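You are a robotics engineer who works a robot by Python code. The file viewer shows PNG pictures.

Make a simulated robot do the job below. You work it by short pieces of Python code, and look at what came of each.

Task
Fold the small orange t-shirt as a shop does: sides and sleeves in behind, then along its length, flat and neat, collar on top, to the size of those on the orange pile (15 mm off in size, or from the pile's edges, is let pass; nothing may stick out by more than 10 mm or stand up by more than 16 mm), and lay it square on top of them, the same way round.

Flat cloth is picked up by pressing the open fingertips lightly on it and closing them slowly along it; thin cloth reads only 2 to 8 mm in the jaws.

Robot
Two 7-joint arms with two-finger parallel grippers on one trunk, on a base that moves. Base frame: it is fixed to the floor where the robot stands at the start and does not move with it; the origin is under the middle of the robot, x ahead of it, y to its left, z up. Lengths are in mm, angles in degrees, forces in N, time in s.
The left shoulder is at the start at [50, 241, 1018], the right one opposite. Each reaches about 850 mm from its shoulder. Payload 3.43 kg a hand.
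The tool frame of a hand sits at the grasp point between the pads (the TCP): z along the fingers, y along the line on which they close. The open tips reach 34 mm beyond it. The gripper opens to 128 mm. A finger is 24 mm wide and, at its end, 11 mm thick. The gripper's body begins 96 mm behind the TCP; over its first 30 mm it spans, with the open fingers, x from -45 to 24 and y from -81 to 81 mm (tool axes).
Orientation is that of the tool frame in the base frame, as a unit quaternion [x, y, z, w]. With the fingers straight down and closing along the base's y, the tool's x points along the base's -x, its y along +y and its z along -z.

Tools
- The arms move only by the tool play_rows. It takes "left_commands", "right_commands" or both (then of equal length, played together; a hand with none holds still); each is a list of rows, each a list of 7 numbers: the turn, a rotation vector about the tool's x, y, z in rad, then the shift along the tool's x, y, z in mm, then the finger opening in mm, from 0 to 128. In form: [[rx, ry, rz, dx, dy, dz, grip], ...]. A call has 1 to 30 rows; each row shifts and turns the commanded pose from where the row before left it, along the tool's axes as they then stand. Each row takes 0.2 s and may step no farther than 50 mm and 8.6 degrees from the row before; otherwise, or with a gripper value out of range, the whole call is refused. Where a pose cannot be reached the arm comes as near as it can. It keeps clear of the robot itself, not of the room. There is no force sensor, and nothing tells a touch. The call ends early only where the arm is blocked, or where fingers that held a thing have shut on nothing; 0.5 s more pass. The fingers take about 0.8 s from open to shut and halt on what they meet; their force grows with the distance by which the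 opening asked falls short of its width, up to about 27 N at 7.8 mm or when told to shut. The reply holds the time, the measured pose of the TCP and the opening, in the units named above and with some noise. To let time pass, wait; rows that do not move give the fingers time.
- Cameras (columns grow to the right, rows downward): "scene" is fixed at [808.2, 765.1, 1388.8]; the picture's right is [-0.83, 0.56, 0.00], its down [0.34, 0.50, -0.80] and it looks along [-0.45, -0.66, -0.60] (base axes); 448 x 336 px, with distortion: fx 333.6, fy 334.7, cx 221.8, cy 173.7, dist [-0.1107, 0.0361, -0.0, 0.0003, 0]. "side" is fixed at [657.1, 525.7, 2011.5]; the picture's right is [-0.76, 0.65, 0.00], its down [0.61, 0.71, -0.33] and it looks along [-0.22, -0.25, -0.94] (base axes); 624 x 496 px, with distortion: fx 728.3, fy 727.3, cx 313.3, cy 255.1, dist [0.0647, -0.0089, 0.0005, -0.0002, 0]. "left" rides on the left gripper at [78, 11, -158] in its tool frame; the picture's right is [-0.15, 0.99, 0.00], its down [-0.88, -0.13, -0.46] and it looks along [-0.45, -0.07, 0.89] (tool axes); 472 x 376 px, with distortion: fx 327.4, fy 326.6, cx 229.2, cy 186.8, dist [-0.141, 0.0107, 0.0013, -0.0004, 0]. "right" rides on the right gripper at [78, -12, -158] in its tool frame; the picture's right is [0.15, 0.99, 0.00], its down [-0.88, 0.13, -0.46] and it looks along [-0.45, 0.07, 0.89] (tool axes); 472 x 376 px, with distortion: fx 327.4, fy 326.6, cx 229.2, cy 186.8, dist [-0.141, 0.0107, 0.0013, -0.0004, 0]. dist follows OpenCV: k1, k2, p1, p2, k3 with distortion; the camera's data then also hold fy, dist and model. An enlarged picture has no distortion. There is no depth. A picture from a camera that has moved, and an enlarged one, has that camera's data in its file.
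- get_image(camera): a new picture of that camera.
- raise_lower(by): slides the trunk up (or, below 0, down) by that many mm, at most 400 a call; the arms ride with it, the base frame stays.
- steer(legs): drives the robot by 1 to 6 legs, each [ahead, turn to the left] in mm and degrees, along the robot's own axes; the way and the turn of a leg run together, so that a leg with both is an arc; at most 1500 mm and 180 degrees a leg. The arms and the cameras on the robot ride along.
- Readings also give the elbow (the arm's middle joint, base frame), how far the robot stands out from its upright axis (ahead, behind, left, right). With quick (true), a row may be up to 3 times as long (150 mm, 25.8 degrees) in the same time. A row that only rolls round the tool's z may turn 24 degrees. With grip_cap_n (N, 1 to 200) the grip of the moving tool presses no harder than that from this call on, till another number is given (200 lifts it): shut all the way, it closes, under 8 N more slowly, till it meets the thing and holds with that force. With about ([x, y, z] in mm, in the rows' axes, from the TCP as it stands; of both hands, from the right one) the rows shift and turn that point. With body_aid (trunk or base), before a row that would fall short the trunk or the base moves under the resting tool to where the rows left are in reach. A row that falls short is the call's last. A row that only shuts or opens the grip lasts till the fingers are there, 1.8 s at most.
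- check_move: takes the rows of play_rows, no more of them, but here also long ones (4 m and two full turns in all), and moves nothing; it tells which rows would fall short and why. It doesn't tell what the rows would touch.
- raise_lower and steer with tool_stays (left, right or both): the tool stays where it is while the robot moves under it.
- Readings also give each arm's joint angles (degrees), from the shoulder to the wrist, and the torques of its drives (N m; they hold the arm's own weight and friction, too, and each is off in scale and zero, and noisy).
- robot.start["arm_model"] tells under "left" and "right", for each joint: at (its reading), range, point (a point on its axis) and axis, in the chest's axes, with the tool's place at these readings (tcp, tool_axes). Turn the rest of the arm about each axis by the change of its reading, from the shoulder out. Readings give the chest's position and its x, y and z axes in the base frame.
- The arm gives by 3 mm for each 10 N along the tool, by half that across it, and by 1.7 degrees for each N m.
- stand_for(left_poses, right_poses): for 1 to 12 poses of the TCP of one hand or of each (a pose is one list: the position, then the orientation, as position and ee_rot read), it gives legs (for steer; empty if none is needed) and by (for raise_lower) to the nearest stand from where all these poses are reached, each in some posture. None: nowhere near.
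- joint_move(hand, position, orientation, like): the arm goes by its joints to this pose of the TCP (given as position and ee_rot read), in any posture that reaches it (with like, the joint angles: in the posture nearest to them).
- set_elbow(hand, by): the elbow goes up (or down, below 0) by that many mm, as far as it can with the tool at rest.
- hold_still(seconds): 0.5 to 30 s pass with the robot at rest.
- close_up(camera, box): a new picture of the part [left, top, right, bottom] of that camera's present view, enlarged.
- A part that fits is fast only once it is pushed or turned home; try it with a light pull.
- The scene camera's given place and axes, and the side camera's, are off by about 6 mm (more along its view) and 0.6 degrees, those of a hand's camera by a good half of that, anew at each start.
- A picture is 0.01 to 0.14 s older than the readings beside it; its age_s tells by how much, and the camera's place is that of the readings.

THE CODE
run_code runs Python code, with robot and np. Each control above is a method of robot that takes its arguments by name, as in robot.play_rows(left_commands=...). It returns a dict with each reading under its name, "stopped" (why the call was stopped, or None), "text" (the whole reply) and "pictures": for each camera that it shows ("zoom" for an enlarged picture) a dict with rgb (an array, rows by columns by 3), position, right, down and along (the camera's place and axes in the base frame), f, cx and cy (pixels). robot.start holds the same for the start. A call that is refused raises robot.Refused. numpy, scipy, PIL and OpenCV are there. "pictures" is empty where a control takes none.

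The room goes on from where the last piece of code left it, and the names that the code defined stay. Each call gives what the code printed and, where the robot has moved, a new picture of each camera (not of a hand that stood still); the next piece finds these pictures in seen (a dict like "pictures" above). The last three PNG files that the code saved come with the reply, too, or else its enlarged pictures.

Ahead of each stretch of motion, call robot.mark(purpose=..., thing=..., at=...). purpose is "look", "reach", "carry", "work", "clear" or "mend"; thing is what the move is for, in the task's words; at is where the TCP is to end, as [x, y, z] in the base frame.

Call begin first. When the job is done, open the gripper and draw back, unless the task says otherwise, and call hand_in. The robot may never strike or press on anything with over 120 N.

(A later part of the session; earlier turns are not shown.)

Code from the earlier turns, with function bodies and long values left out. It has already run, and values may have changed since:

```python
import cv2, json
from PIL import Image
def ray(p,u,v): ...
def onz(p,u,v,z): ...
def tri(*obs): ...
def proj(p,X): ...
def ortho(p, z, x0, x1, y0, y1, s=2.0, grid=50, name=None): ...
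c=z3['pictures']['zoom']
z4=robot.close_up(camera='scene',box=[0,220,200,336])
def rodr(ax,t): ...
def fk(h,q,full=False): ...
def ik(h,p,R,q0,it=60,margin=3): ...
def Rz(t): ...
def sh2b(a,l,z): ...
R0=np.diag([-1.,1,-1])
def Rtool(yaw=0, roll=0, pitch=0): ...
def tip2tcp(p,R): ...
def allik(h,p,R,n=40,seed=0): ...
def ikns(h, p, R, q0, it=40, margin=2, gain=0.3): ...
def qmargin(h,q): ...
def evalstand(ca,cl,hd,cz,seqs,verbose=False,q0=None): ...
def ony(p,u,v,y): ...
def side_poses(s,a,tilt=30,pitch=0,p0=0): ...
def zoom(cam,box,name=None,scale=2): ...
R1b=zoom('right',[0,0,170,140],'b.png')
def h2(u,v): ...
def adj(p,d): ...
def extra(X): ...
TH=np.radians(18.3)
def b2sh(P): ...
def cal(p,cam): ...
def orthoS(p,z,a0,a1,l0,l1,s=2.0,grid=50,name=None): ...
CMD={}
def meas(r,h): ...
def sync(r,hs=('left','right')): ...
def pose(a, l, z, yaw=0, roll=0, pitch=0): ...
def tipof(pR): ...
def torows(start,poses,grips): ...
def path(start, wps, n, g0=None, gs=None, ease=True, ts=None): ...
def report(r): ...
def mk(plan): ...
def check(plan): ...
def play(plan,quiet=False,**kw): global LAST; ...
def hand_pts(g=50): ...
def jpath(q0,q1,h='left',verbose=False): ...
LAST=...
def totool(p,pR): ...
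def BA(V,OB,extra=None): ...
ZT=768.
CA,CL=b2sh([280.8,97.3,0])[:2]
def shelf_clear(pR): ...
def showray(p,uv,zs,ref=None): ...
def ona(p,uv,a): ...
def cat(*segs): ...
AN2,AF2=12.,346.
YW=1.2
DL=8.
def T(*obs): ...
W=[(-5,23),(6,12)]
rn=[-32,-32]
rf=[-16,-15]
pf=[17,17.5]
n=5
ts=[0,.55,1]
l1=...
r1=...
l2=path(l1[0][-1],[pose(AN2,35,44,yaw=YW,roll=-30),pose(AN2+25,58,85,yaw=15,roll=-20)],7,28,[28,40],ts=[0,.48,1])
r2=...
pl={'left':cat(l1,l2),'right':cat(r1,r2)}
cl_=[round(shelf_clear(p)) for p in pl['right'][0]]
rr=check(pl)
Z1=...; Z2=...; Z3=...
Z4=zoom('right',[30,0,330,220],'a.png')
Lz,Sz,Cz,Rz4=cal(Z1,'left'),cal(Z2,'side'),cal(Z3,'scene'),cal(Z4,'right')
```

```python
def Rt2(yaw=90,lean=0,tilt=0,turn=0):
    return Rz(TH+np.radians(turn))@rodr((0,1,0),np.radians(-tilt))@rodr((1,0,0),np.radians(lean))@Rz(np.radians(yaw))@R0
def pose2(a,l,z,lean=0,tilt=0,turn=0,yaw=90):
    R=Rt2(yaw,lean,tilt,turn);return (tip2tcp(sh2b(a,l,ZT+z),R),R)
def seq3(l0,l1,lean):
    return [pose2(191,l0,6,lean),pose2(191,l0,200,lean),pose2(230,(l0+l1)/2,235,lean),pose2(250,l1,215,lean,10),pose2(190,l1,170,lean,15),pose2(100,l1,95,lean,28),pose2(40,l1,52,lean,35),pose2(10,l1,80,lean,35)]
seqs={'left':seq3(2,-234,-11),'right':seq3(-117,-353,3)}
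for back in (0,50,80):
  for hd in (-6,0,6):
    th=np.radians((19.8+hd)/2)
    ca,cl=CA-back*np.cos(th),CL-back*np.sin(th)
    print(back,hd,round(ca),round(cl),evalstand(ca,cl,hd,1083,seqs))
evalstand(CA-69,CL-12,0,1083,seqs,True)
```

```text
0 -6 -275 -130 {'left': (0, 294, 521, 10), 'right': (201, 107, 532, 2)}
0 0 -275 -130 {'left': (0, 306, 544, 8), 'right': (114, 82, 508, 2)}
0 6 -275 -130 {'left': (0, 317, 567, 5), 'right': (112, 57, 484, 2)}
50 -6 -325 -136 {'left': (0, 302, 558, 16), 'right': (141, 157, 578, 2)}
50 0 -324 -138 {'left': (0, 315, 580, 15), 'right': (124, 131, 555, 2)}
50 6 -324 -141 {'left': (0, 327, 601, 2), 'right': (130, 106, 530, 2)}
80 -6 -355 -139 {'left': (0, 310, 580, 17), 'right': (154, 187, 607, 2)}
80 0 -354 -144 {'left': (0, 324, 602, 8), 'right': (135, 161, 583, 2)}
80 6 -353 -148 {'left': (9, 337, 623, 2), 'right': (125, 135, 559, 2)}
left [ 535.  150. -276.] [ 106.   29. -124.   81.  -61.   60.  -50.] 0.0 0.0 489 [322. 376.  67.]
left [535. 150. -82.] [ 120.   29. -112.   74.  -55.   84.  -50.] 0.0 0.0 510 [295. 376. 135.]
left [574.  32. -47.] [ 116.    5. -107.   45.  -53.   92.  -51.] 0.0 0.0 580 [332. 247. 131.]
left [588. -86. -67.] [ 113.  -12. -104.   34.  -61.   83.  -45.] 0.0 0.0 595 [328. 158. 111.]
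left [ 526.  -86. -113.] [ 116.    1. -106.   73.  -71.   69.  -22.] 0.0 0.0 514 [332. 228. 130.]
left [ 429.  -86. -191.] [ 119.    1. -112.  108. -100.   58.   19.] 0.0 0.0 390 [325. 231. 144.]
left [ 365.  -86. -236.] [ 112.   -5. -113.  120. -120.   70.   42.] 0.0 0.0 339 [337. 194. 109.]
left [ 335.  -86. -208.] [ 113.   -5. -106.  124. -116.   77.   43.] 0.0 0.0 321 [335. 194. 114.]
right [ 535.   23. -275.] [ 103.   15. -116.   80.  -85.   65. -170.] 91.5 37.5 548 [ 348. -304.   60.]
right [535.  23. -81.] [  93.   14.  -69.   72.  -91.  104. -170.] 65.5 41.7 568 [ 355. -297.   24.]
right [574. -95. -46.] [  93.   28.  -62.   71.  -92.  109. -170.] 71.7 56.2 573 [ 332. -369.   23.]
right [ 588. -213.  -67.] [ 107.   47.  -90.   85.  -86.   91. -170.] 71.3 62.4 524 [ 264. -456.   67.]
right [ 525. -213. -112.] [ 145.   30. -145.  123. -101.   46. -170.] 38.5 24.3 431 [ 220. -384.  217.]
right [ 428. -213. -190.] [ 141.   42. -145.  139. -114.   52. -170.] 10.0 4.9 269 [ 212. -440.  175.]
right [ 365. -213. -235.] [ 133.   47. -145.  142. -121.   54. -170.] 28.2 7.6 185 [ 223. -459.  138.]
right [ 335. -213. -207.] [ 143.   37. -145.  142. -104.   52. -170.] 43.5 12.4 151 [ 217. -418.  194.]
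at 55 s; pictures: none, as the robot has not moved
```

```python
def pL(a,l,z,lean=16,tilt=0,turn=0):return pose2(a,l,z,-lean,tilt,turn,90)
def pR(a,l,z,lean=16,tilt=0,turn=0):return pose2(a,l,z,lean,tilt,turn,-90)
def seq3(f,l0,l1):
    return [f(191,l0,6),f(191,l0,200),f(230,(l0+l1)/2,235),f(255,l1,215,tilt=10),f(190,l1,170,tilt=15),f(100,l1,95,tilt=28),f(40,l1,52,tilt=35),f(10,l1,80,tilt=35)]
seqs={'left':seq3(pL,-1,-236),'right':seq3(pR,-115,-350)}
for back in (0,40,70,100):
  for hd in (-4,2,8):
    th=np.radians((19.8+hd)/2)
    ca,cl=CA-back*np.cos(th),CL-back*np.sin(th)
    print(back,hd,round(ca),round(cl),evalstand(ca,cl,hd,1083,seqs))
evalstand(CA-69,CL-12,2,1083,seqs,True)
for lean in (12,14,16,18):
    print(lean)
    _=check({'left':([pL(150,40,80,lean+4),pL(191,-1,30,lean)],[60,60]),'right':([pR(220,-130,80,lean+4),pR(191,-115,30,lean)],[60,60])})
```

```text
0 -4 -275 -130 {'left': (0, 279, 521, 11), 'right': (68, 117, 510, 2)}
0 2 -275 -130 {'left': (0, 291, 544, 10), 'right': (78, 98, 486, 2)}
0 8 -275 -130 {'left': (0, 303, 567, 8), 'right': (85, 85, 462, 2)}
40 -4 -315 -135 {'left': (0, 286, 551, 12), 'right': (50, 152, 547, 2)}
40 2 -315 -137 {'left': (0, 300, 573, 15), 'right': (62, 129, 523, 2)}
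40 8 -314 -139 {'left': (0, 312, 595, 5), 'right': (73, 109, 499, 2)}
70 -4 -345 -139 {'left': (0, 295, 574, 14), 'right': (35, 179, 576, 2)}
70 2 -344 -143 {'left': (0, 309, 596, 11), 'right': (49, 154, 551, 2)}
70 8 -343 -147 {'left': (6, 322, 617, 2), 'right': (61, 132, 527, 2)}
100 -4 -374 -144 {'left': (0, 307, 598, 17), 'right': (18, 207, 604, 2)}
100 2 -373 -149 {'left': (38, 321, 619, 6), 'right': (34, 181, 580, 2)}
100 8 -372 -154 {'left': (89, 335, 640, 3), 'right': (47, 157, 555, 2)}
left [ 540.  131. -276.] [ 104.   28. -123.   79.  -58.   58.  -55.] 0.0 0.0 497 [325. 374.  58.]
left [540. 131. -82.] [ 118.   29. -111.   73.  -52.   82.  -53.] 0.0 0.0 515 [300. 374. 128.]
left [575.  13. -47.] [ 115.    4. -106.   44.  -50.   89.  -53.] 0.0 0.0 581 [334. 246. 125.]
left [ 590. -105.  -68.] [ 111.  -12. -103.   33.  -59.   80.  -49.] 0.0 0.0 597 [330. 156. 104.]
left [ 522. -103. -113.] [ 115.    2. -105.   74.  -69.   64.  -25.] 0.0 0.0 511 [334. 233. 126.]
left [ 426. -100. -191.] [ 119.    3. -114.  110. -103.   51.   19.] 0.0 0.0 384 [326. 238. 144.]
left [ 362.  -98. -236.] [ 111.   -3. -114.  122. -126.   66.   42.] 0.0 0.0 330 [341. 207. 104.]
left [ 332.  -96. -208.] [ 111.   -3. -106.  127. -122.   73.   42.] 0.0 0.0 310 [340. 208. 108.]
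right [ 536.   -1. -276.] [ 104.   10. -123.   72.  -55.   54.  -40.] 0.0 0.0 516 [ 352. -279.   62.]
right [536.  -1. -82.] [ 117.   11. -109.   66.  -50.   77.  -39.] 0.0 0.0 534 [ 326. -284.  136.]
right [ 570. -120.  -47.] [ 118.   22. -108.   59.  -52.   88.  -53.] 0.0 0.0 551 [ 314. -339.  131.]
right [ 586. -238.  -68.] [ 117.   40. -107.   70.  -62.   81.  -61.] 0.0 0.0 521 [ 274. -426.  109.]
right [ 518. -236. -113.] [ 117.   56. -107.  100.  -73.   72.  -48.] 0.0 0.0 424 [ 223. -486.   82.]
right [ 421. -232. -191.] [ 110.   76. -109.  136. -104.   59.  -29.] 0.0 0.0 268 [ 138. -538.   25.]
right [ 358. -230. -236.] [ 105.   86. -118.  142. -115.   50.  -32.] 24.0 7.0 189 [  89. -549.    1.]
right [ 328. -229. -208.] [ 116.   91. -118.  142.  -98.   57.  -43.] 36.8 12.0 155 [  67. -551.   -2.]
12
left_commands 2 max step 114.9 75.1
right_commands 2 max step 188.6 108.8
every row is in reach
14
left_commands 2 max step 114.7 75.0
right_commands 2 max step 189.7 109.3
every row is in reach
16
left_commands 2 max step 114.5 75.0
right_commands 2 max step 190.7 109.8
every row is in reach
18
left_commands 2 max step 114.4 75.0
right_commands 2 max step 191.7 110.3
every row is in reach
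at 55 s; pictures: scene, side
```

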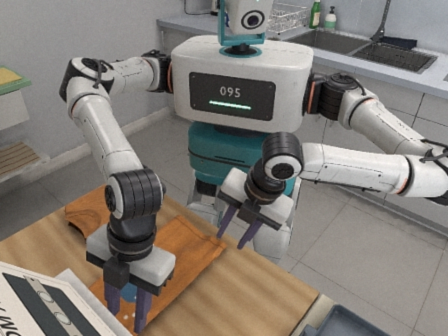

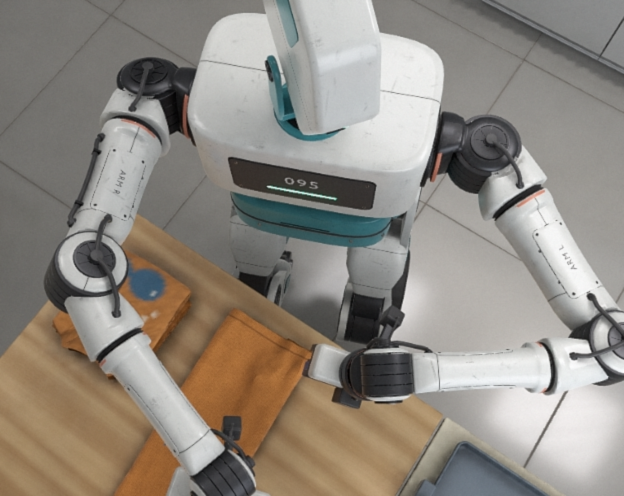

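```python
def seq3(f,l0,l1):
    return [f(191,l0,6),f(191,l0,200),f(230,(l0+l1)/2,235),f(255,l1,215,tilt=10),f(190,l1,170,tilt=15),f(100,l1,95,tilt=25),f(40,l1,52,tilt=30),f(12,l1,85,tilt=28)]
seqs={'left':seq3(pL,-1,-236),'right':seq3(pR,-115,-350)}
for back in (60,80):
  for hd in (-6,-1,4):
   for cz in (1150,1200):
    th=np.radians((19.8+hd)/2)
    ca,cl=CA-back*np.cos(th),CL-back*np.sin(th)
    print(back,hd,cz,round(ca),round(cl),evalstand(ca,cl,hd,cz,seqs))
Zc=cal(zoom('side',[350,290,440,360]),'side');im=cv2.resize(Zc['rgb'],None,fx=2,fy=2,interpolation=cv2.INTER_CUBIC)
pc=seen['left'];Mc=np.array([pc['right'],pc['down'],pc['along']]).T
P_,R_=meas(LAST,'left')
box=np.array([[sx*15,sy*15,sz] for sx in(-1,1) for sy in(-1,1) for sz in(-26,2)])
Wc=np.array(pc['position'])+box@Mc.T
for w in Wc:
    u=proj(Zc,w)*2;cv2.circle(im,(int(u[0]),int(u[1])),4,(255,0,0),-1)
print(((Wc-P_)@R_).round())
Image.fromarray(im).save('a.png')
```

```text
60 -6 1150 -335 -137 {'left': (0, 307, 544, 17), 'right': (13, 216, 557, 2)}
60 -6 1200 -335 -137 {'left': (0, 322, 538, 20), 'right': (0, 236, 562, 2)}
60 -1 1150 -334 -140 {'left': (0, 320, 563, 20), 'right': (26, 196, 536, 2)}
60 -1 1200 -334 -140 {'left': (0, 334, 557, 21), 'right': (13, 218, 543, 2)}
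60 4 1150 -334 -142 {'left': (0, 332, 581, 13), 'right': (37, 177, 515, 2)}
60 4 1200 -334 -142 {'left': (0, 346, 576, 14), 'right': (25, 202, 523, 2)}
80 -6 1150 -355 -139 {'left': (0, 315, 560, 19), 'right': (1, 234, 577, 2)}
80 -6 1200 -355 -139 {'left': (0, 330, 554, 21), 'right': (0, 253, 581, 5)}
80 -1 1150 -354 -143 {'left': (0, 328, 579, 19), 'right': (15, 213, 556, 2)}
80 -1 1200 -354 -143 {'left': (0, 342, 573, 20), 'right': (1, 234, 562, 2)}
80 4 1150 -354 -146 {'left': (0, 341, 597, 9), 'right': (27, 194, 534, 2)}
80 4 1200 -354 -146 {'left': (0, 354, 592, 11), 'right': (15, 217, 542, 2)}
[[ 105.    1. -175.]
 [  92.   -1. -150.]
 [  78.   -3. -189.]
 [  66.   -5. -164.]
 [ 100.   30. -175.]
 [  88.   29. -150.]
 [  74.   26. -189.]
 [  61.   25. -164.]]
at 55 s; pictures: a.png
```

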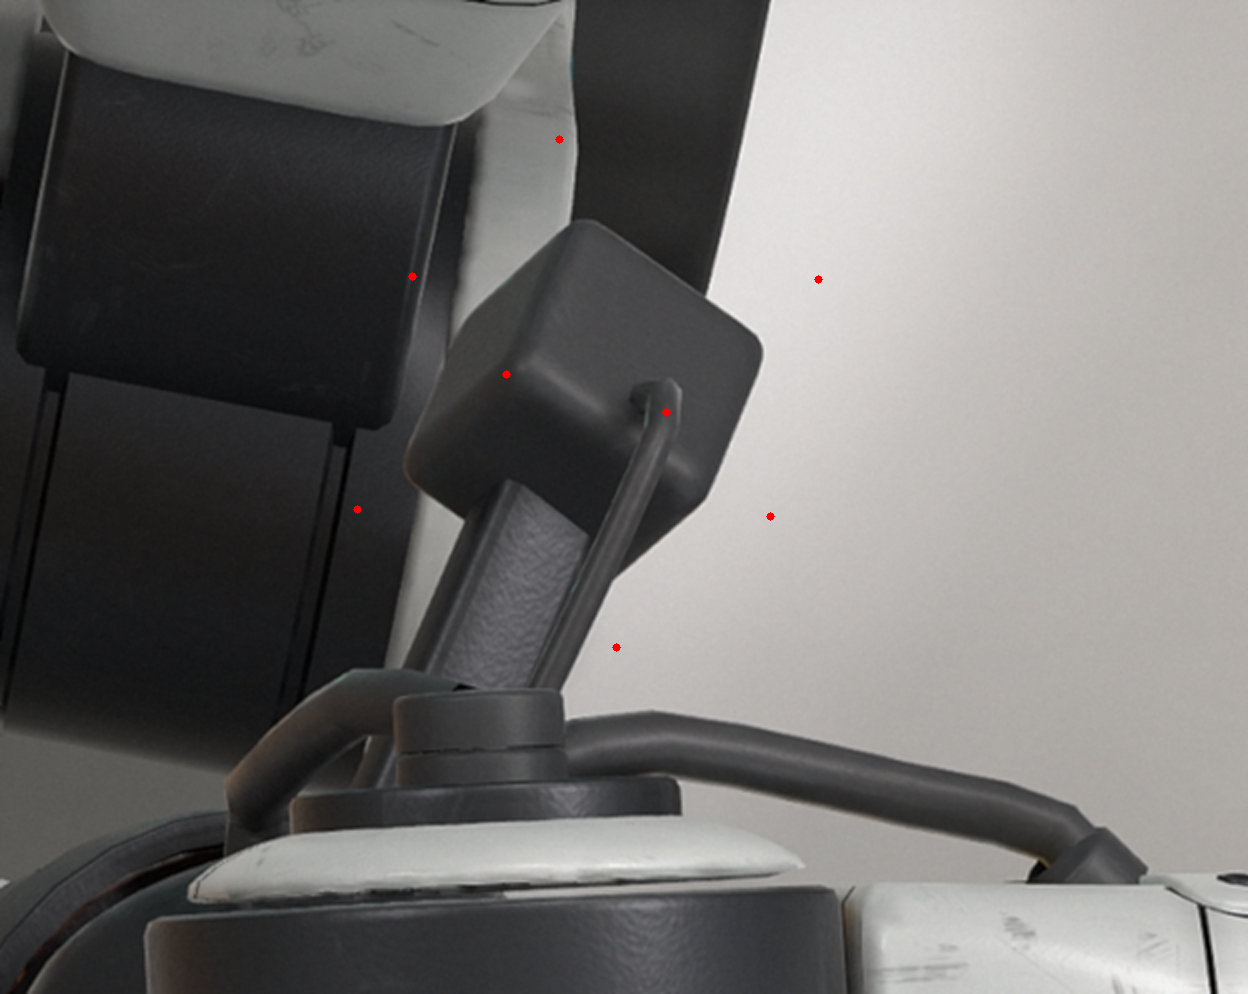

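```python
robot.mark(purpose='reach',thing='t-shirt, middle of its length',at=[float(x) for x in pR(191,-115,60,14)[0]])
r=robot.steer(legs=[[-80,-25]]);LAST=r;sync(r);report(r)
CA,CL=b2sh([*r['robot x, y, heading'][:2],0])[:2];HD=r['robot x, y, heading'][2]-np.degrees(TH);print(CA,CL,HD)
Z2=zoom('side',[30,230,360,496]);Z3=zoom('scene',[60,170,270,336],'b.png')
_=orthoS(cal(Z2,'side'),779,-20,400,-400,80,2.2,20,'c.png')
```

```text
left tip [   9.  -100.7   84.8] err [0. 0. 0.] rot [0. 0. 0.] gap 38.7 q [  85.   43.  -79.  118.  -79.   82. -110.] tq [10.04, 1.17, 9.69, 1.11, 0.16, -0.49, 0.0]
right tip [ 241.3 -238.9   84.5] err [0. 0. 0.] rot [0. 0. 0.] gap 43.3 q [ 106.    0. -115.   56.  -75.   79. -124.] tq [16.16, 0.46, 4.15, -3.33, -0.16, 0.26, -0.02]
clock 56.8 stopped None chest [209.3, 62.4, 1082.3] [206.1, 61.4, 13.5]
-357.4193402512157 -140.45623923479457 -4.800000000000001
at 57 s; pictures: scene, right, left, side, b.png, c.png
```

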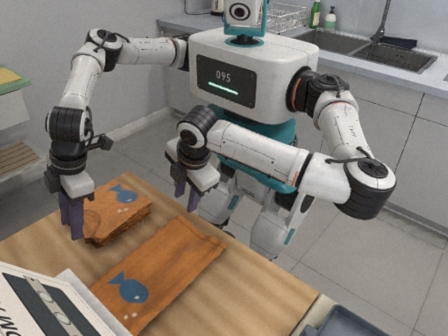

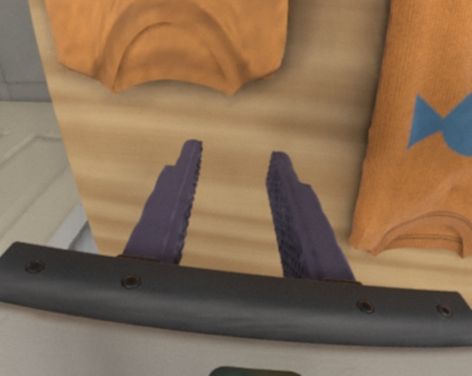

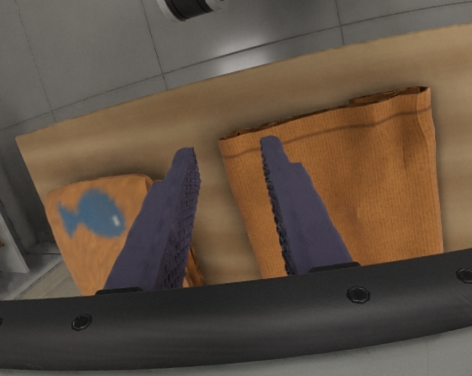

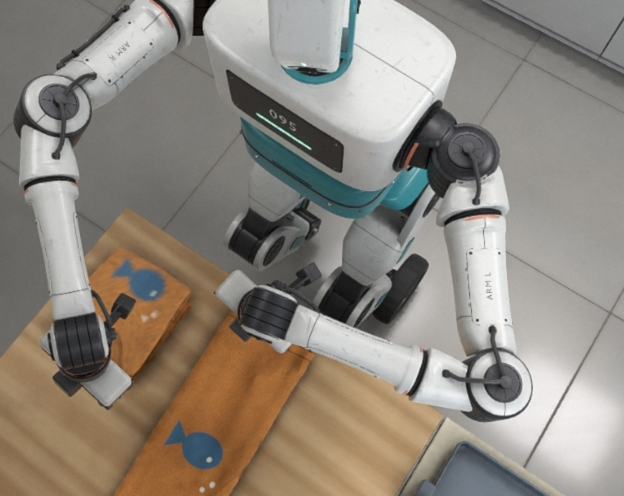

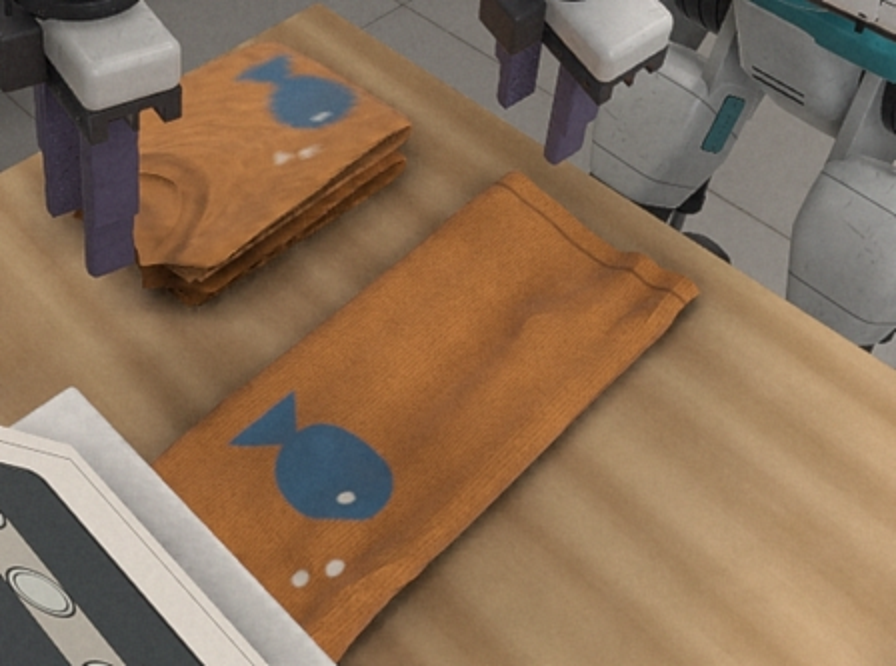

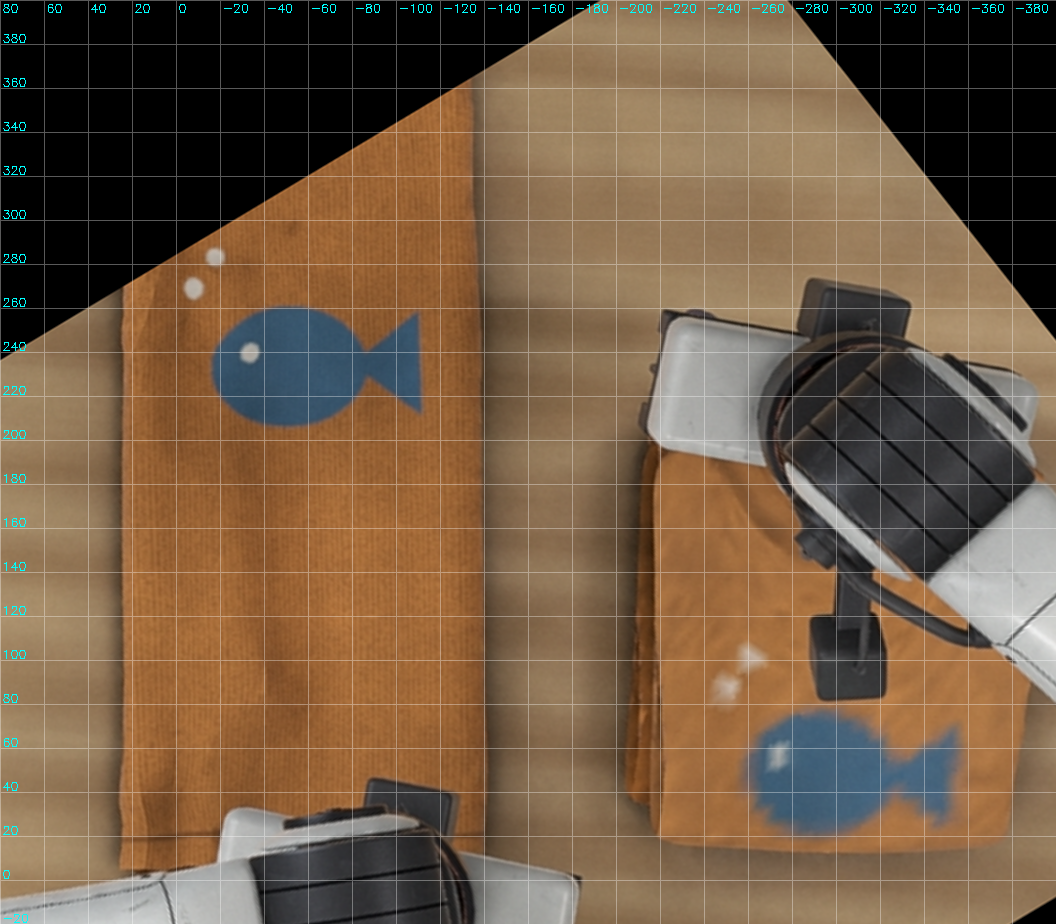

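```python
Ra=zoom('right',[30,0,310,130],'a.png');La=zoom('left',[200,60,450,200],'b.png');Lb=zoom('left',[30,150,190,290],'c.png')
```

```text
at 57 s; pictures: a.png, b.png, c.png
```

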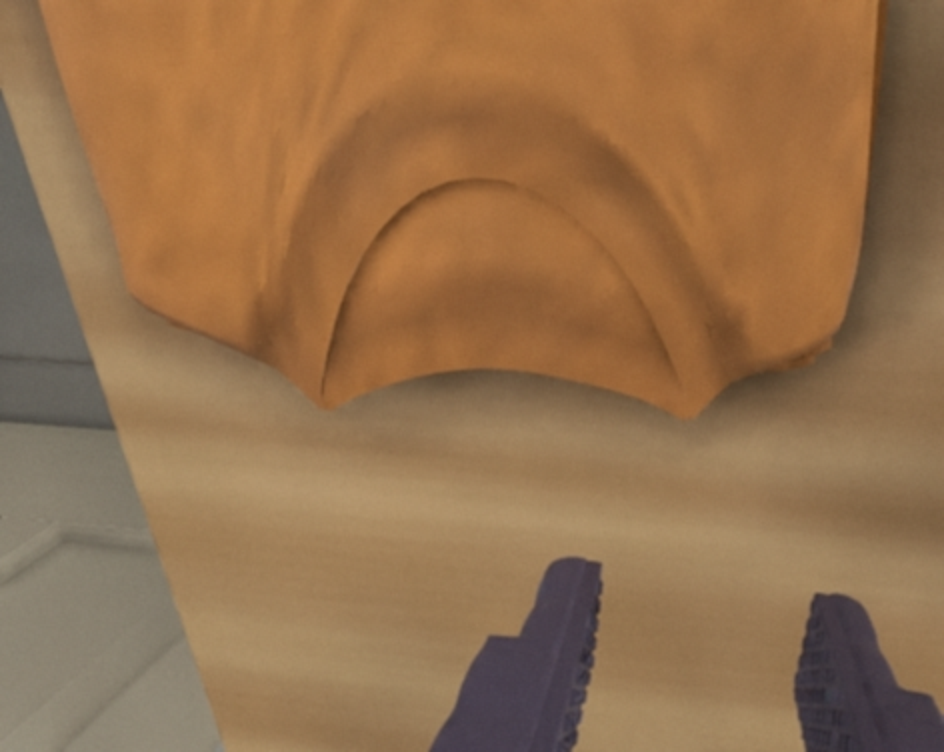

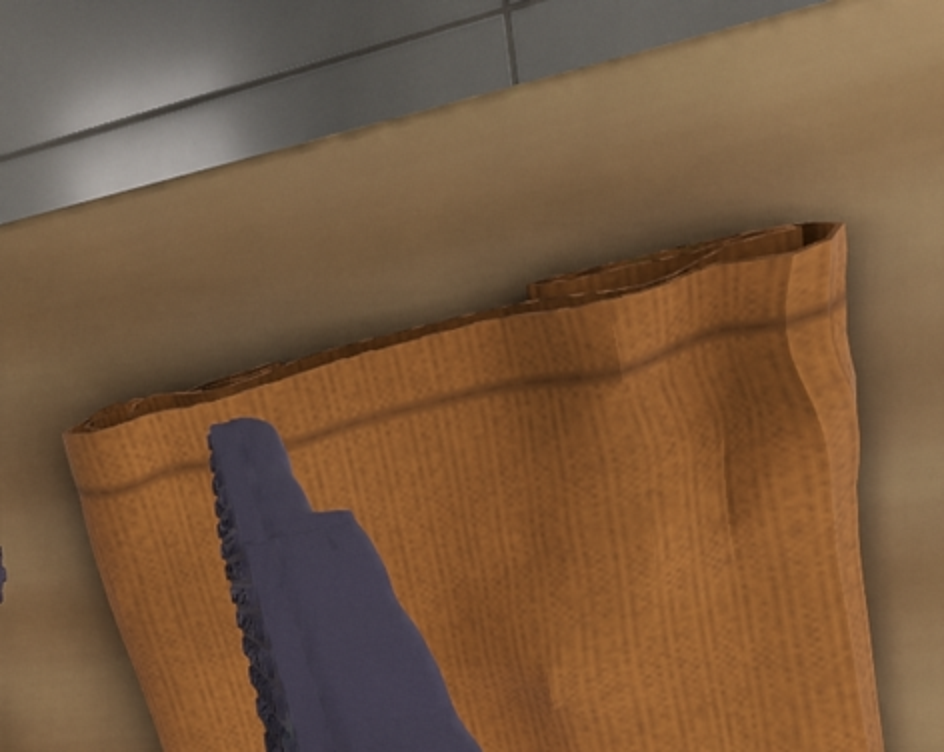

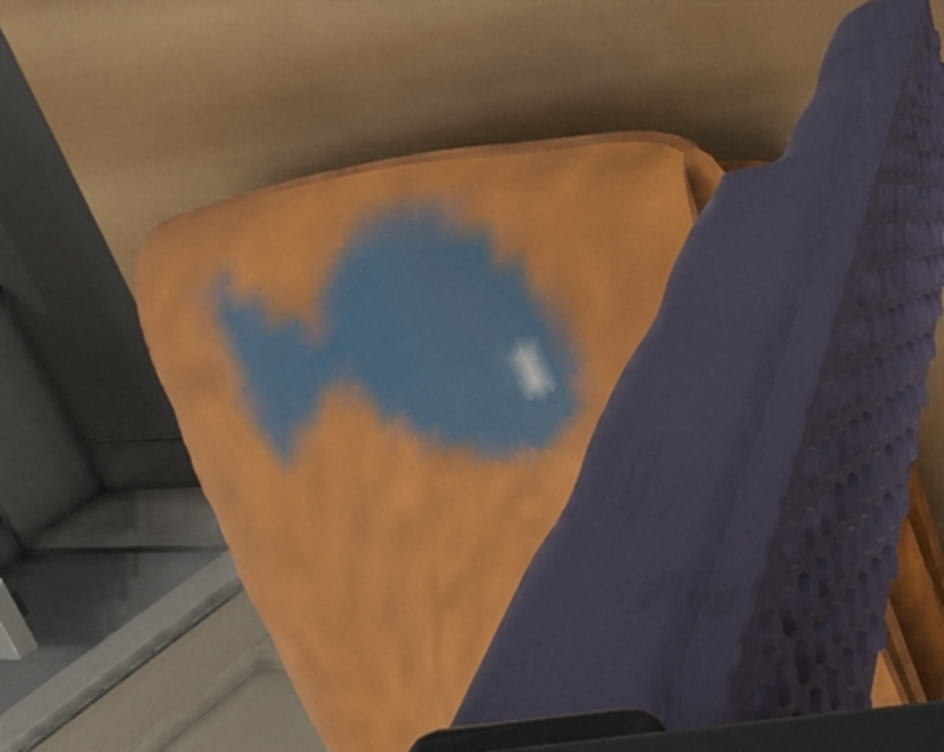

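```python
def T0(*obs):
    X_,e_=tri(*obs);P=b2sh(X_);P[2]-=ZT;return P.round(1),np.round(e_,1)
cRa,cLb,cc,cz4,cR1b=cal(Ra,'right'),cal(Lb,'left'),cal(c,'side'),cal(z4['pictures']['zoom'],'scene'),cal(R1b,'right')
Sz,Cz=cal(Z2,'side'),cal(Z3,'scene')
print('pcR',T0((cRa,*h2(327,409)),(cc,146,339),(cz4,*h2(315,86))))
print('pcL',T0((cRa,*h2(692,419)),(cc,277,428),(cz4,*h2(403,163))))
print('pFR',T0((cRa,*h2(129,293)),(cc,117,263)))
print('peye',T0((cLb,*h2(530,370)),(cc,405,186),(Cz,*h2(321,118)),(cR1b,*h2(487,277))))
print('ptail',T0((cLb,*h2(287,465)),(cc,286,138),(Cz,*h2(237,81))))
print('pNL',T0((cLb,*h2(688,150)),(cc,516,181),(Cz,*h2(411,123))))
cR=cal(seen['right'],'right')
for nm,uc,(a_,l_) in (('eye',(346,498),(240,-33.5)),('bub1',(335,568),(269,-8)),('bub2',(300,578),(283,-18)),('tail1',(296,392),(212,-111.5)),('tail2',(231,443),(258,-110))):
    print(nm,T0((Cz,*h2(*uc)),(Sz,*proj(Sz,sh2b(a_,l_,779)))))
o1=orthoS(cRa,803,120,230,-410,-180,3.5,10);o2=orthoS(cLb,803,0,110,-410,-180,3.5,10)
Image.fromarray(np.vstack([o1,o2])).save('a.png')
_=orthoS(cal(La,'left'),780,-20,80,-160,40,4.5,10,'b.png')
```

```text
pcR (array([ 213.1, -341.8,   31.9]), array([1.1, 1.1, 0.7]))
pcL (array([ 215.3, -248.4,   28.9]), array([0.8, 1. , 0.3]))
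pFR (array([ 184.7, -380.7,   39.6]), array([0.3, 0.3]))
peye (array([  60.8, -265. ,   34.3]), array([0.9, 0.7, 1. , 0.9]))
ptail (array([  73.5, -341.7,   37. ]), array([1.1, 1. , 1.4]))
pNL (array([  23.7, -212.4,   30.6]), array([1. , 0.2, 1.2]))
eye (array([239.6, -32.5,  16.5]), array([0.4, 0.4]))
bub1 (array([268.5,  -7.3,  14.9]), array([0.4, 0.4]))
bub2 (array([282.5, -17.4,  13.9]), array([0.3, 0.3]))
tail1 (array([ 211.3, -110.9,   11.7]), array([0.8, 0.8]))
tail2 (array([ 257. , -108.2,   17. ]), array([1., 1.]))
at 57 s; pictures: a.png, b.png
```

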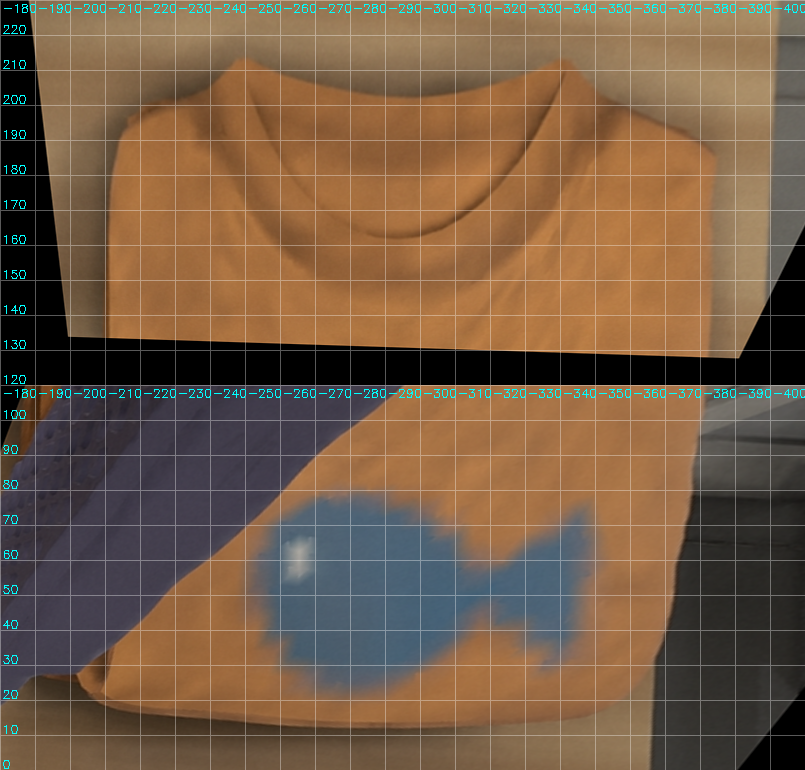

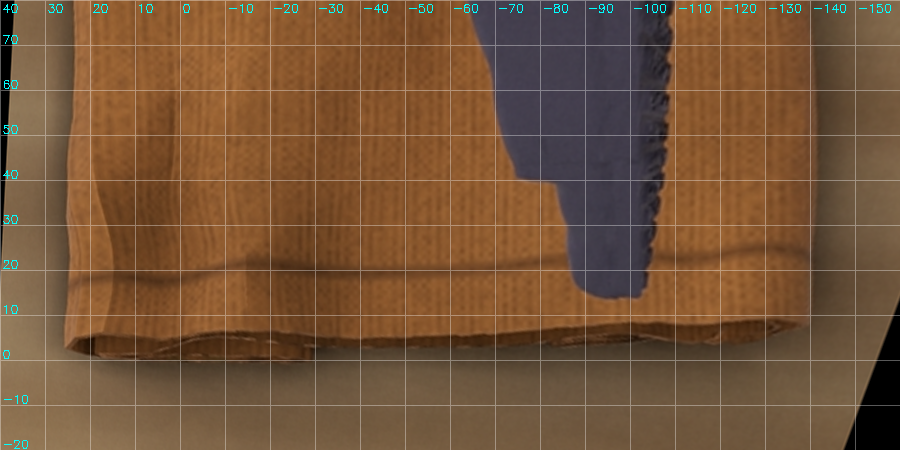

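```python
def hand_cloud(h,g=64):
    P=list(hand_pts(g));cy=11 if h=='left' else -12
    for x,z in((97,-175),(88,-152),(76,-186),(66,-162),(55,-165),(92,-164),(85,-190)):
        for y in(-12,0,12):P.append((x,cy+y,z))
    for y in np.arange(-80,81,16):
        for x in(-26,26):
            for z in(-96,-128,-160):P.append((x,y,z))
    return np.array(P,float)
HC={h:hand_cloud(h) for h in('left','right')}
def hh(pl_,pr_):
    A=pl_[0]+HC['left']@pl_[1].T;B=pr_[0]+HC['right']@pr_[1].T
    return round(float(np.linalg.norm(A[:,None]-B[None],axis=2).min()))
GM=64.;AL,AR=191.,193.;LL,LR=-1.,-114.;TN=1.0
n=19
pl={'left':path(CMD['left'],[pose2(90,-10,92,-19,0,0,35),pL(180,12,62,17,turn=-8),pL(AL,LL,24,14.3,turn=TN),pL(AL,LL,9,14,turn=TN)],n,38.7,[52,GM,GM,GM],ts=[0,.36,.72,.92,1]),
    'right':path(CMD['right'],[pose2(228,-205,88,8,0,0,-42),pR(200,-140,60,16,turn=8),pR(AR,LR,24,14.3,turn=TN),pR(AR,LR,9.5,14,turn=TN)],n,43.3,[54,GM,GM,GM],ts=[0,.36,.72,.92,1])}
d_=[hh(a_,b_) for a_,b_ in zip(pl['left'][0],pl['right'][0])];print(d_)
print([round(shelf_clear(p)) for p in pl['left'][0]])
rr=check(pl)
```

```text
[96, 100, 105, 114, 126, 138, 145, 142, 137, 141, 111, 87, 62, 40, 29, 28, 27, 26, 26]
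[265, 263, 260, 257, 253, 247, 235, 207, 171, 134, 112, 107, 108, 113, 119, 124, 126, 126, 126]
left_commands 19 max step 30.2 14.2
right_commands 19 max step 20.7 12.4
every row is in reach
at 57 s; pictures: scene, side
```

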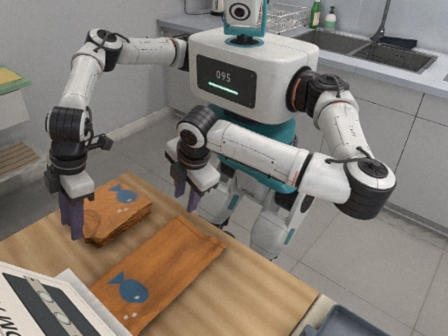

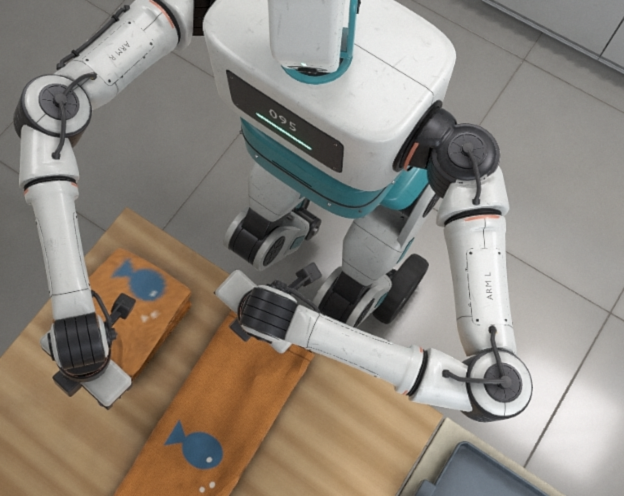

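```python
def retime(dense,n,vmax=40.,wmax=8.0,ramp=2.5):
    hs=list(dense);N=len(dense[hs[0]][0]);cost=np.zeros(N)
    for h in hs:
        A=np.array(torows(CMD[h],*dense[h]))
        cost=np.maximum(cost,np.maximum(np.linalg.norm(A[:,3:6],axis=1)/vmax,np.degrees(np.linalg.norm(A[:,:3],axis=1))/wmax))
    s=np.cumsum(cost)/cost.sum()
    k=np.arange(n)+.5;w=np.minimum(1,np.minimum((k+.3)/ramp,(n-k)/(ramp+1.5)));u=np.cumsum(w)/w.sum()
    idx=np.minimum(np.searchsorted(s,u-1e-9),N-1);idx[-1]=N-1
    return {h:([dense[h][0][i] for i in idx],[float(dense[h][1][i]) for i in idx]) for h in hs}
ts=[0,.36,.72,.92,1]
dense={'left':path(CMD['left'],[pose2(90,-10,92,-19,0,0,35),pL(180,12,62,17,turn=-12),pL(AL,LL,24,14.3,turn=TN),pL(AL,LL,9,14,turn=TN)],600,38.7,[52,GM,GM,GM],ts=ts,ease=False),
    'right':path(CMD['right'],[pose2(228,-205,88,8,0,0,-42),pR(200,-140,60,16,turn=12),pR(AR,LR,24,14.3,turn=TN),pR(AR,LR,9.5,14,turn=TN)],600,43.3,[54,GM,GM,GM],ts=ts,ease=False)}
pl=retime(dense,20,vmax=28)
print([hh(a_,b_) for a_,b_ in zip(pl['left'][0],pl['right'][0])])
print([round(tipof(p)[2]) for p in pl['left'][0]]);print([tuple(int(x) for x in tipof(p)) for p in pl['right'][0]])
rr=check(pl)
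```

```text
[97, 104, 115, 128, 138, 146, 144, 142, 138, 136, 136, 136, 125, 106, 86, 60, 35, 28, 26, 26]
[86, 88, 89, 91, 91, 92, 92, 92, 91, 89, 85, 81, 76, 69, 61, 49, 33, 20, 11, 9]
[(241, -237, 84), (240, -235, 85), (238, -232, 86), (237, -227, 87), (235, -222, 87), (232, -217, 87), (230, -211, 87), (227, -204, 87), (224, -197, 87), (221, -189, 84), (216, -180, 81), (212, -170, 77), (208, -161, 73), (203, -150, 66), (199, -138, 59), (196, -126, 47), (193, -116, 32), (193, -114, 20), (193, -114, 11), (193, -114, 9)]
left_commands 20 max step 19.1 6.5
right_commands 20 max step 18.7 5.6
every row is in reach
at 57 s; pictures: scene, side
```

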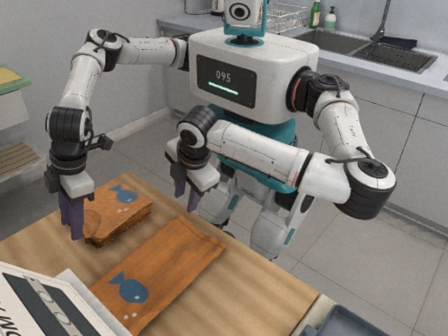

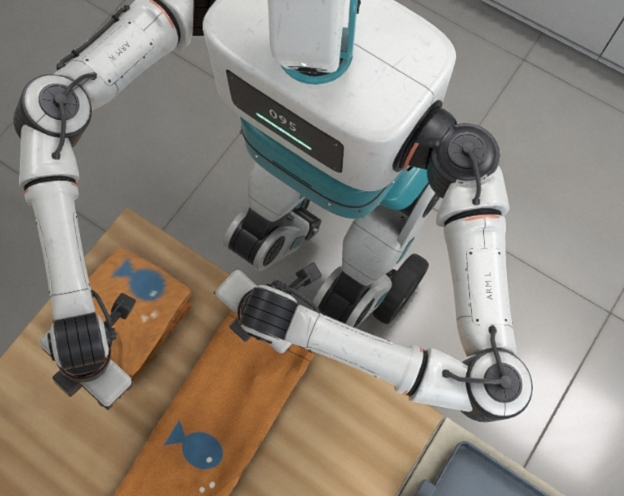

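```python
pl=retime(dense,18,vmax=28)
rr=check(pl)
if 'every row is in reach' in rr['text']:
    robot.mark(purpose='reach',thing='t-shirt, middle of its length',at=[float(x) for x in pl['left'][0][-1][0]])
    r=play(pl)
    _=zoom('left',[60,20,400,280],'a.png');_=zoom('right',[60,20,400,280],'b.png');_=zoom('scene',[60,170,270,336],'c.png')
```

```text
left_commands 18 max step 22.0 7.3
right_commands 18 max step 20.0 6.4
every row is in reach
left tip [191.3  -1.2   9.3] err [ 0.2 -0.1  0.3] rot [-0.1 -0.2 -0.1] gap 63.7 q [ 82.  43. -86.  85. -86.  77. -43.] tq [12.7, 0.93, 9.89, 1.25, 0.03, -0.24, 0.0]
right tip [ 192.9 -114.2   10. ] err [-0.1 -0.3  0.5] rot [ 0.1 -0.  -0. ] gap 63.2 q [  97.   -2. -114.   54.  -59.   65.  -47.] tq [16.0, 0.38, 4.27, -1.78, 0.24, -0.09, 0.07]
clock 60.6 stopped None chest [208.9, 62.1, 1083.3] [205.9, 61.2, 13.5]
at 61 s; pictures: scene, right, left, side, a.png, b.png, c.png
```

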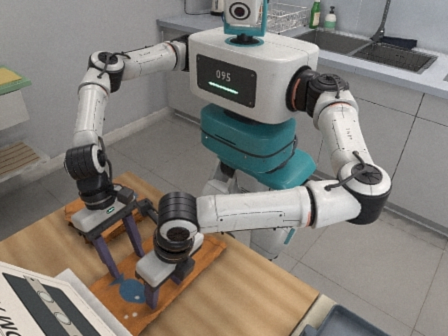

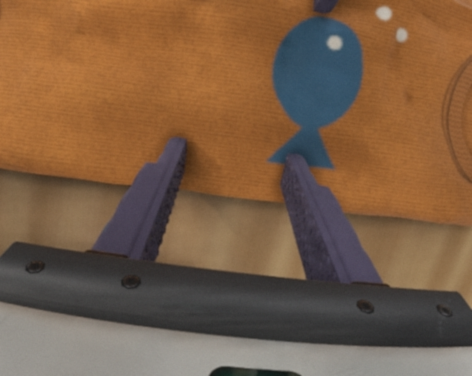

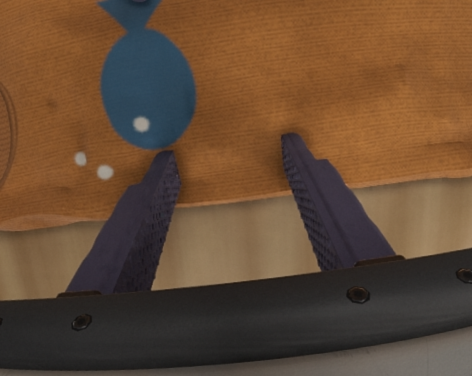

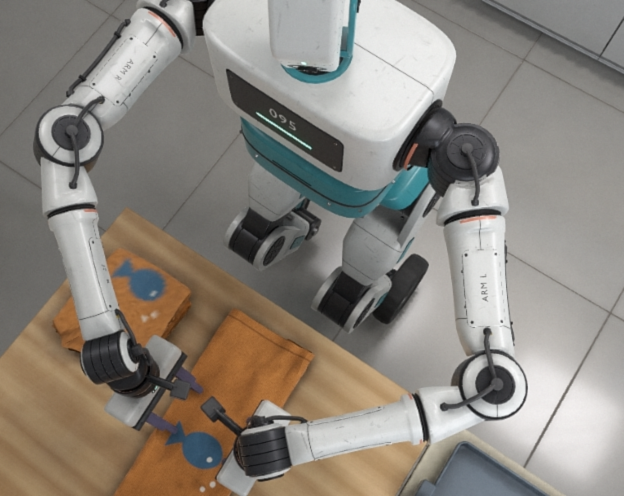

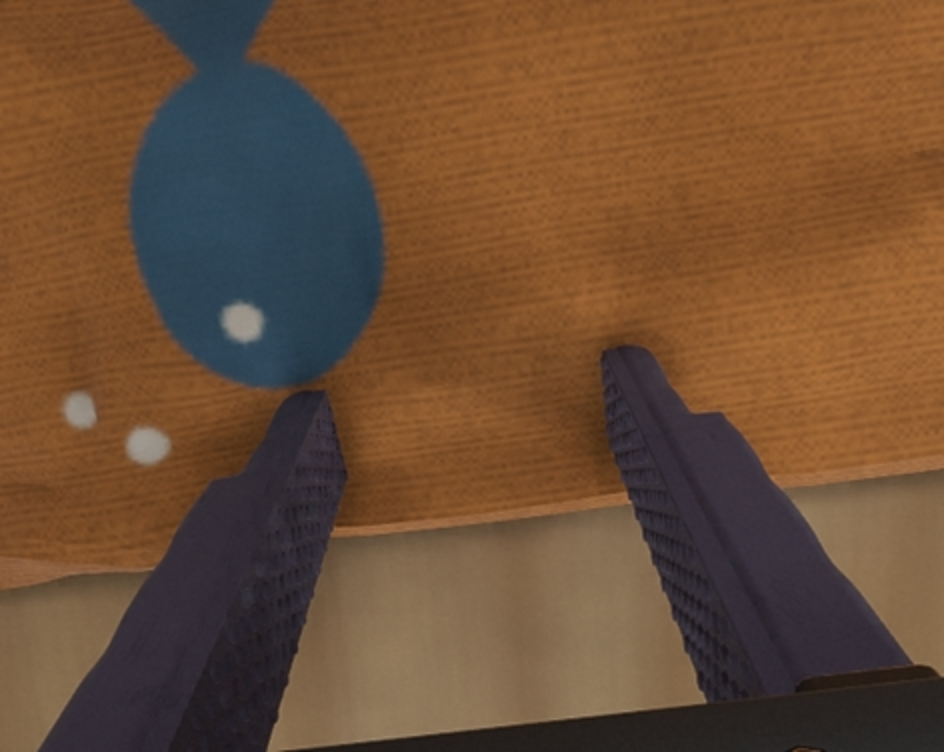

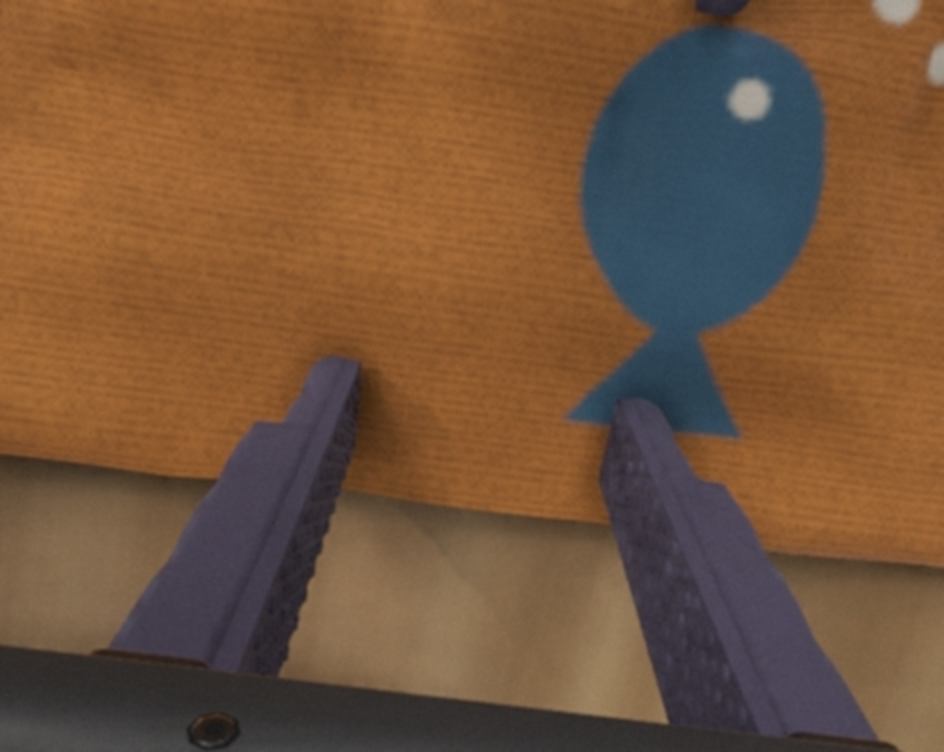

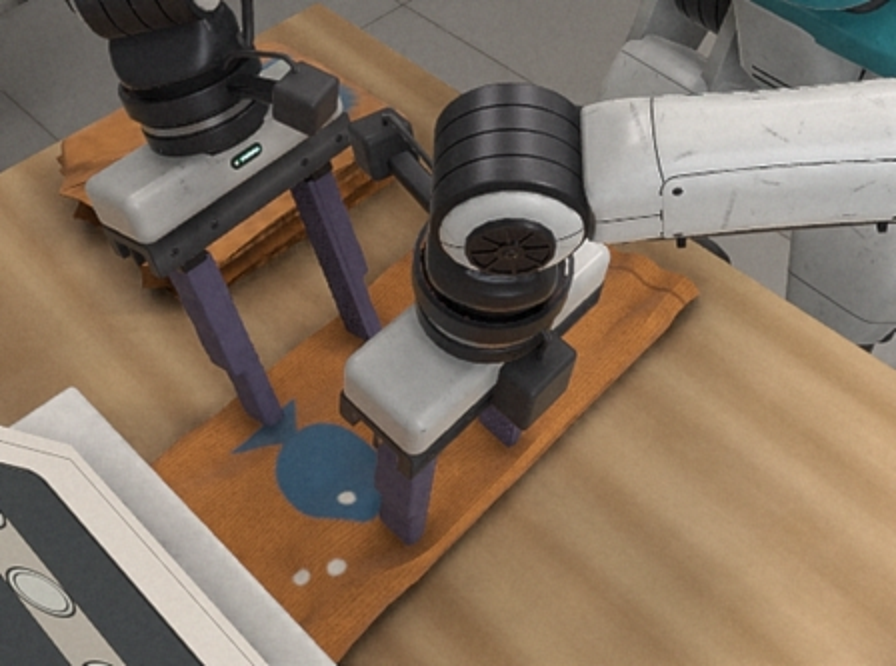

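```python
robot.mark(purpose='reach',thing='t-shirt, press fingertips on the cloth',at=[float(x) for x in pL(AL,LL,6,14)[0]])
pl={'left':path(CMD['left'],[pL(AL,LL,6.0,14,turn=TN)],2,GM,ease=False),'right':path(CMD['right'],[pR(AR,LR,6.5,14,turn=TN)],2,GM,ease=False)}
r=play(pl)
```

```text
left tip [191.2  -1.5   7.8] err [ 0.  -0.4  1.8] rot [-0.1 -0.3 -0.1] gap 63.7 q [ 82.  43. -86.  85. -86.  77. -43.] tq [11.31, 0.53, 8.26, 1.0, -0.08, -0.11, -0.01]
right tip [ 193.1 -114.4    9.2] err [ 0.  -0.5  2.7] rot [ 0.2 -0.1  0. ] gap 63.2 q [  97.   -2. -114.   54.  -60.   65.  -47.] tq [14.15, -0.15, 3.75, -1.84, 0.12, -0.02, 0.03]
clock 61.4 stopped None chest [208.5, 61.9, 1083.3] [205.9, 61.2, 13.5]
at 61 s; pictures: scene, side
```

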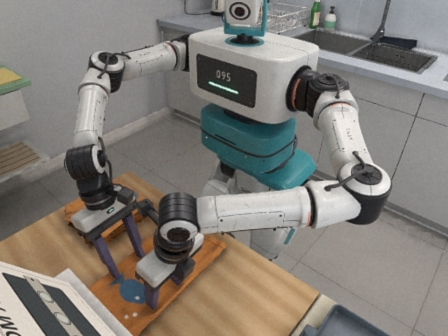

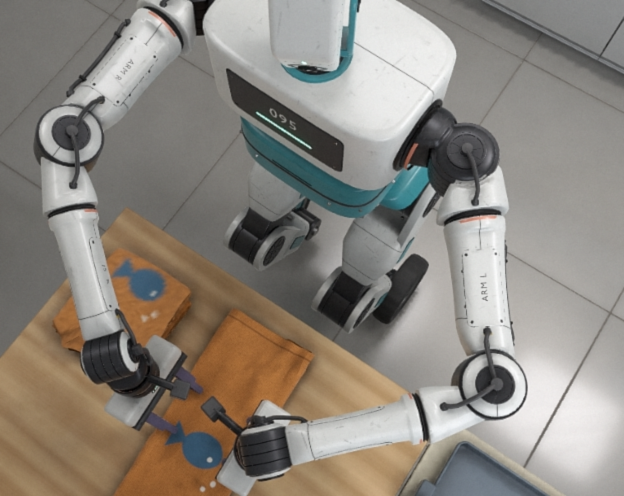

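```python
G=[60,56,52,48,44,40,36,32,28,24,20,15,0,0]
pl={'left':([pL(AL,LL,5.8,14,turn=TN)]*len(G),G),'right':([pR(AR,LR,6.9,14,turn=TN)]*len(G),G)}
robot.mark(purpose='work',thing='t-shirt, pinch the middle fold line',at=[float(x) for x in pl['left'][0][-1][0]])
r=play(pl)
_=zoom('left',[60,0,400,270],'a.png');_=zoom('right',[60,0,400,270],'b.png');_=zoom('scene',[90,210,240,330],'c.png')
```

```text
left tip [191.6  -1.9   8.8] err [ 0.4 -0.8  3. ] rot [-0.1 -0.4 -0.2] gap 7.8 q [ 82.  43. -86.  85. -86.  77. -43.] tq [10.69, 1.06, 7.13, 1.34, 0.0, 0.36, 0.02]
right tip [ 192.9 -114.     9.5] err [-0.2 -0.   2.6] rot [-0.  -0.2 -0. ] gap 7.3 q [  97.   -2. -114.   54.  -60.   65.  -47.] tq [13.35, -0.43, 3.44, -2.04, 0.08, 0.16, 0.0]
clock 67.3 stopped None chest [208.4, 61.9, 1083.2] [205.9, 61.2, 13.5]
at 67 s; pictures: scene, right, left, side, a.png, b.png, c.png
```

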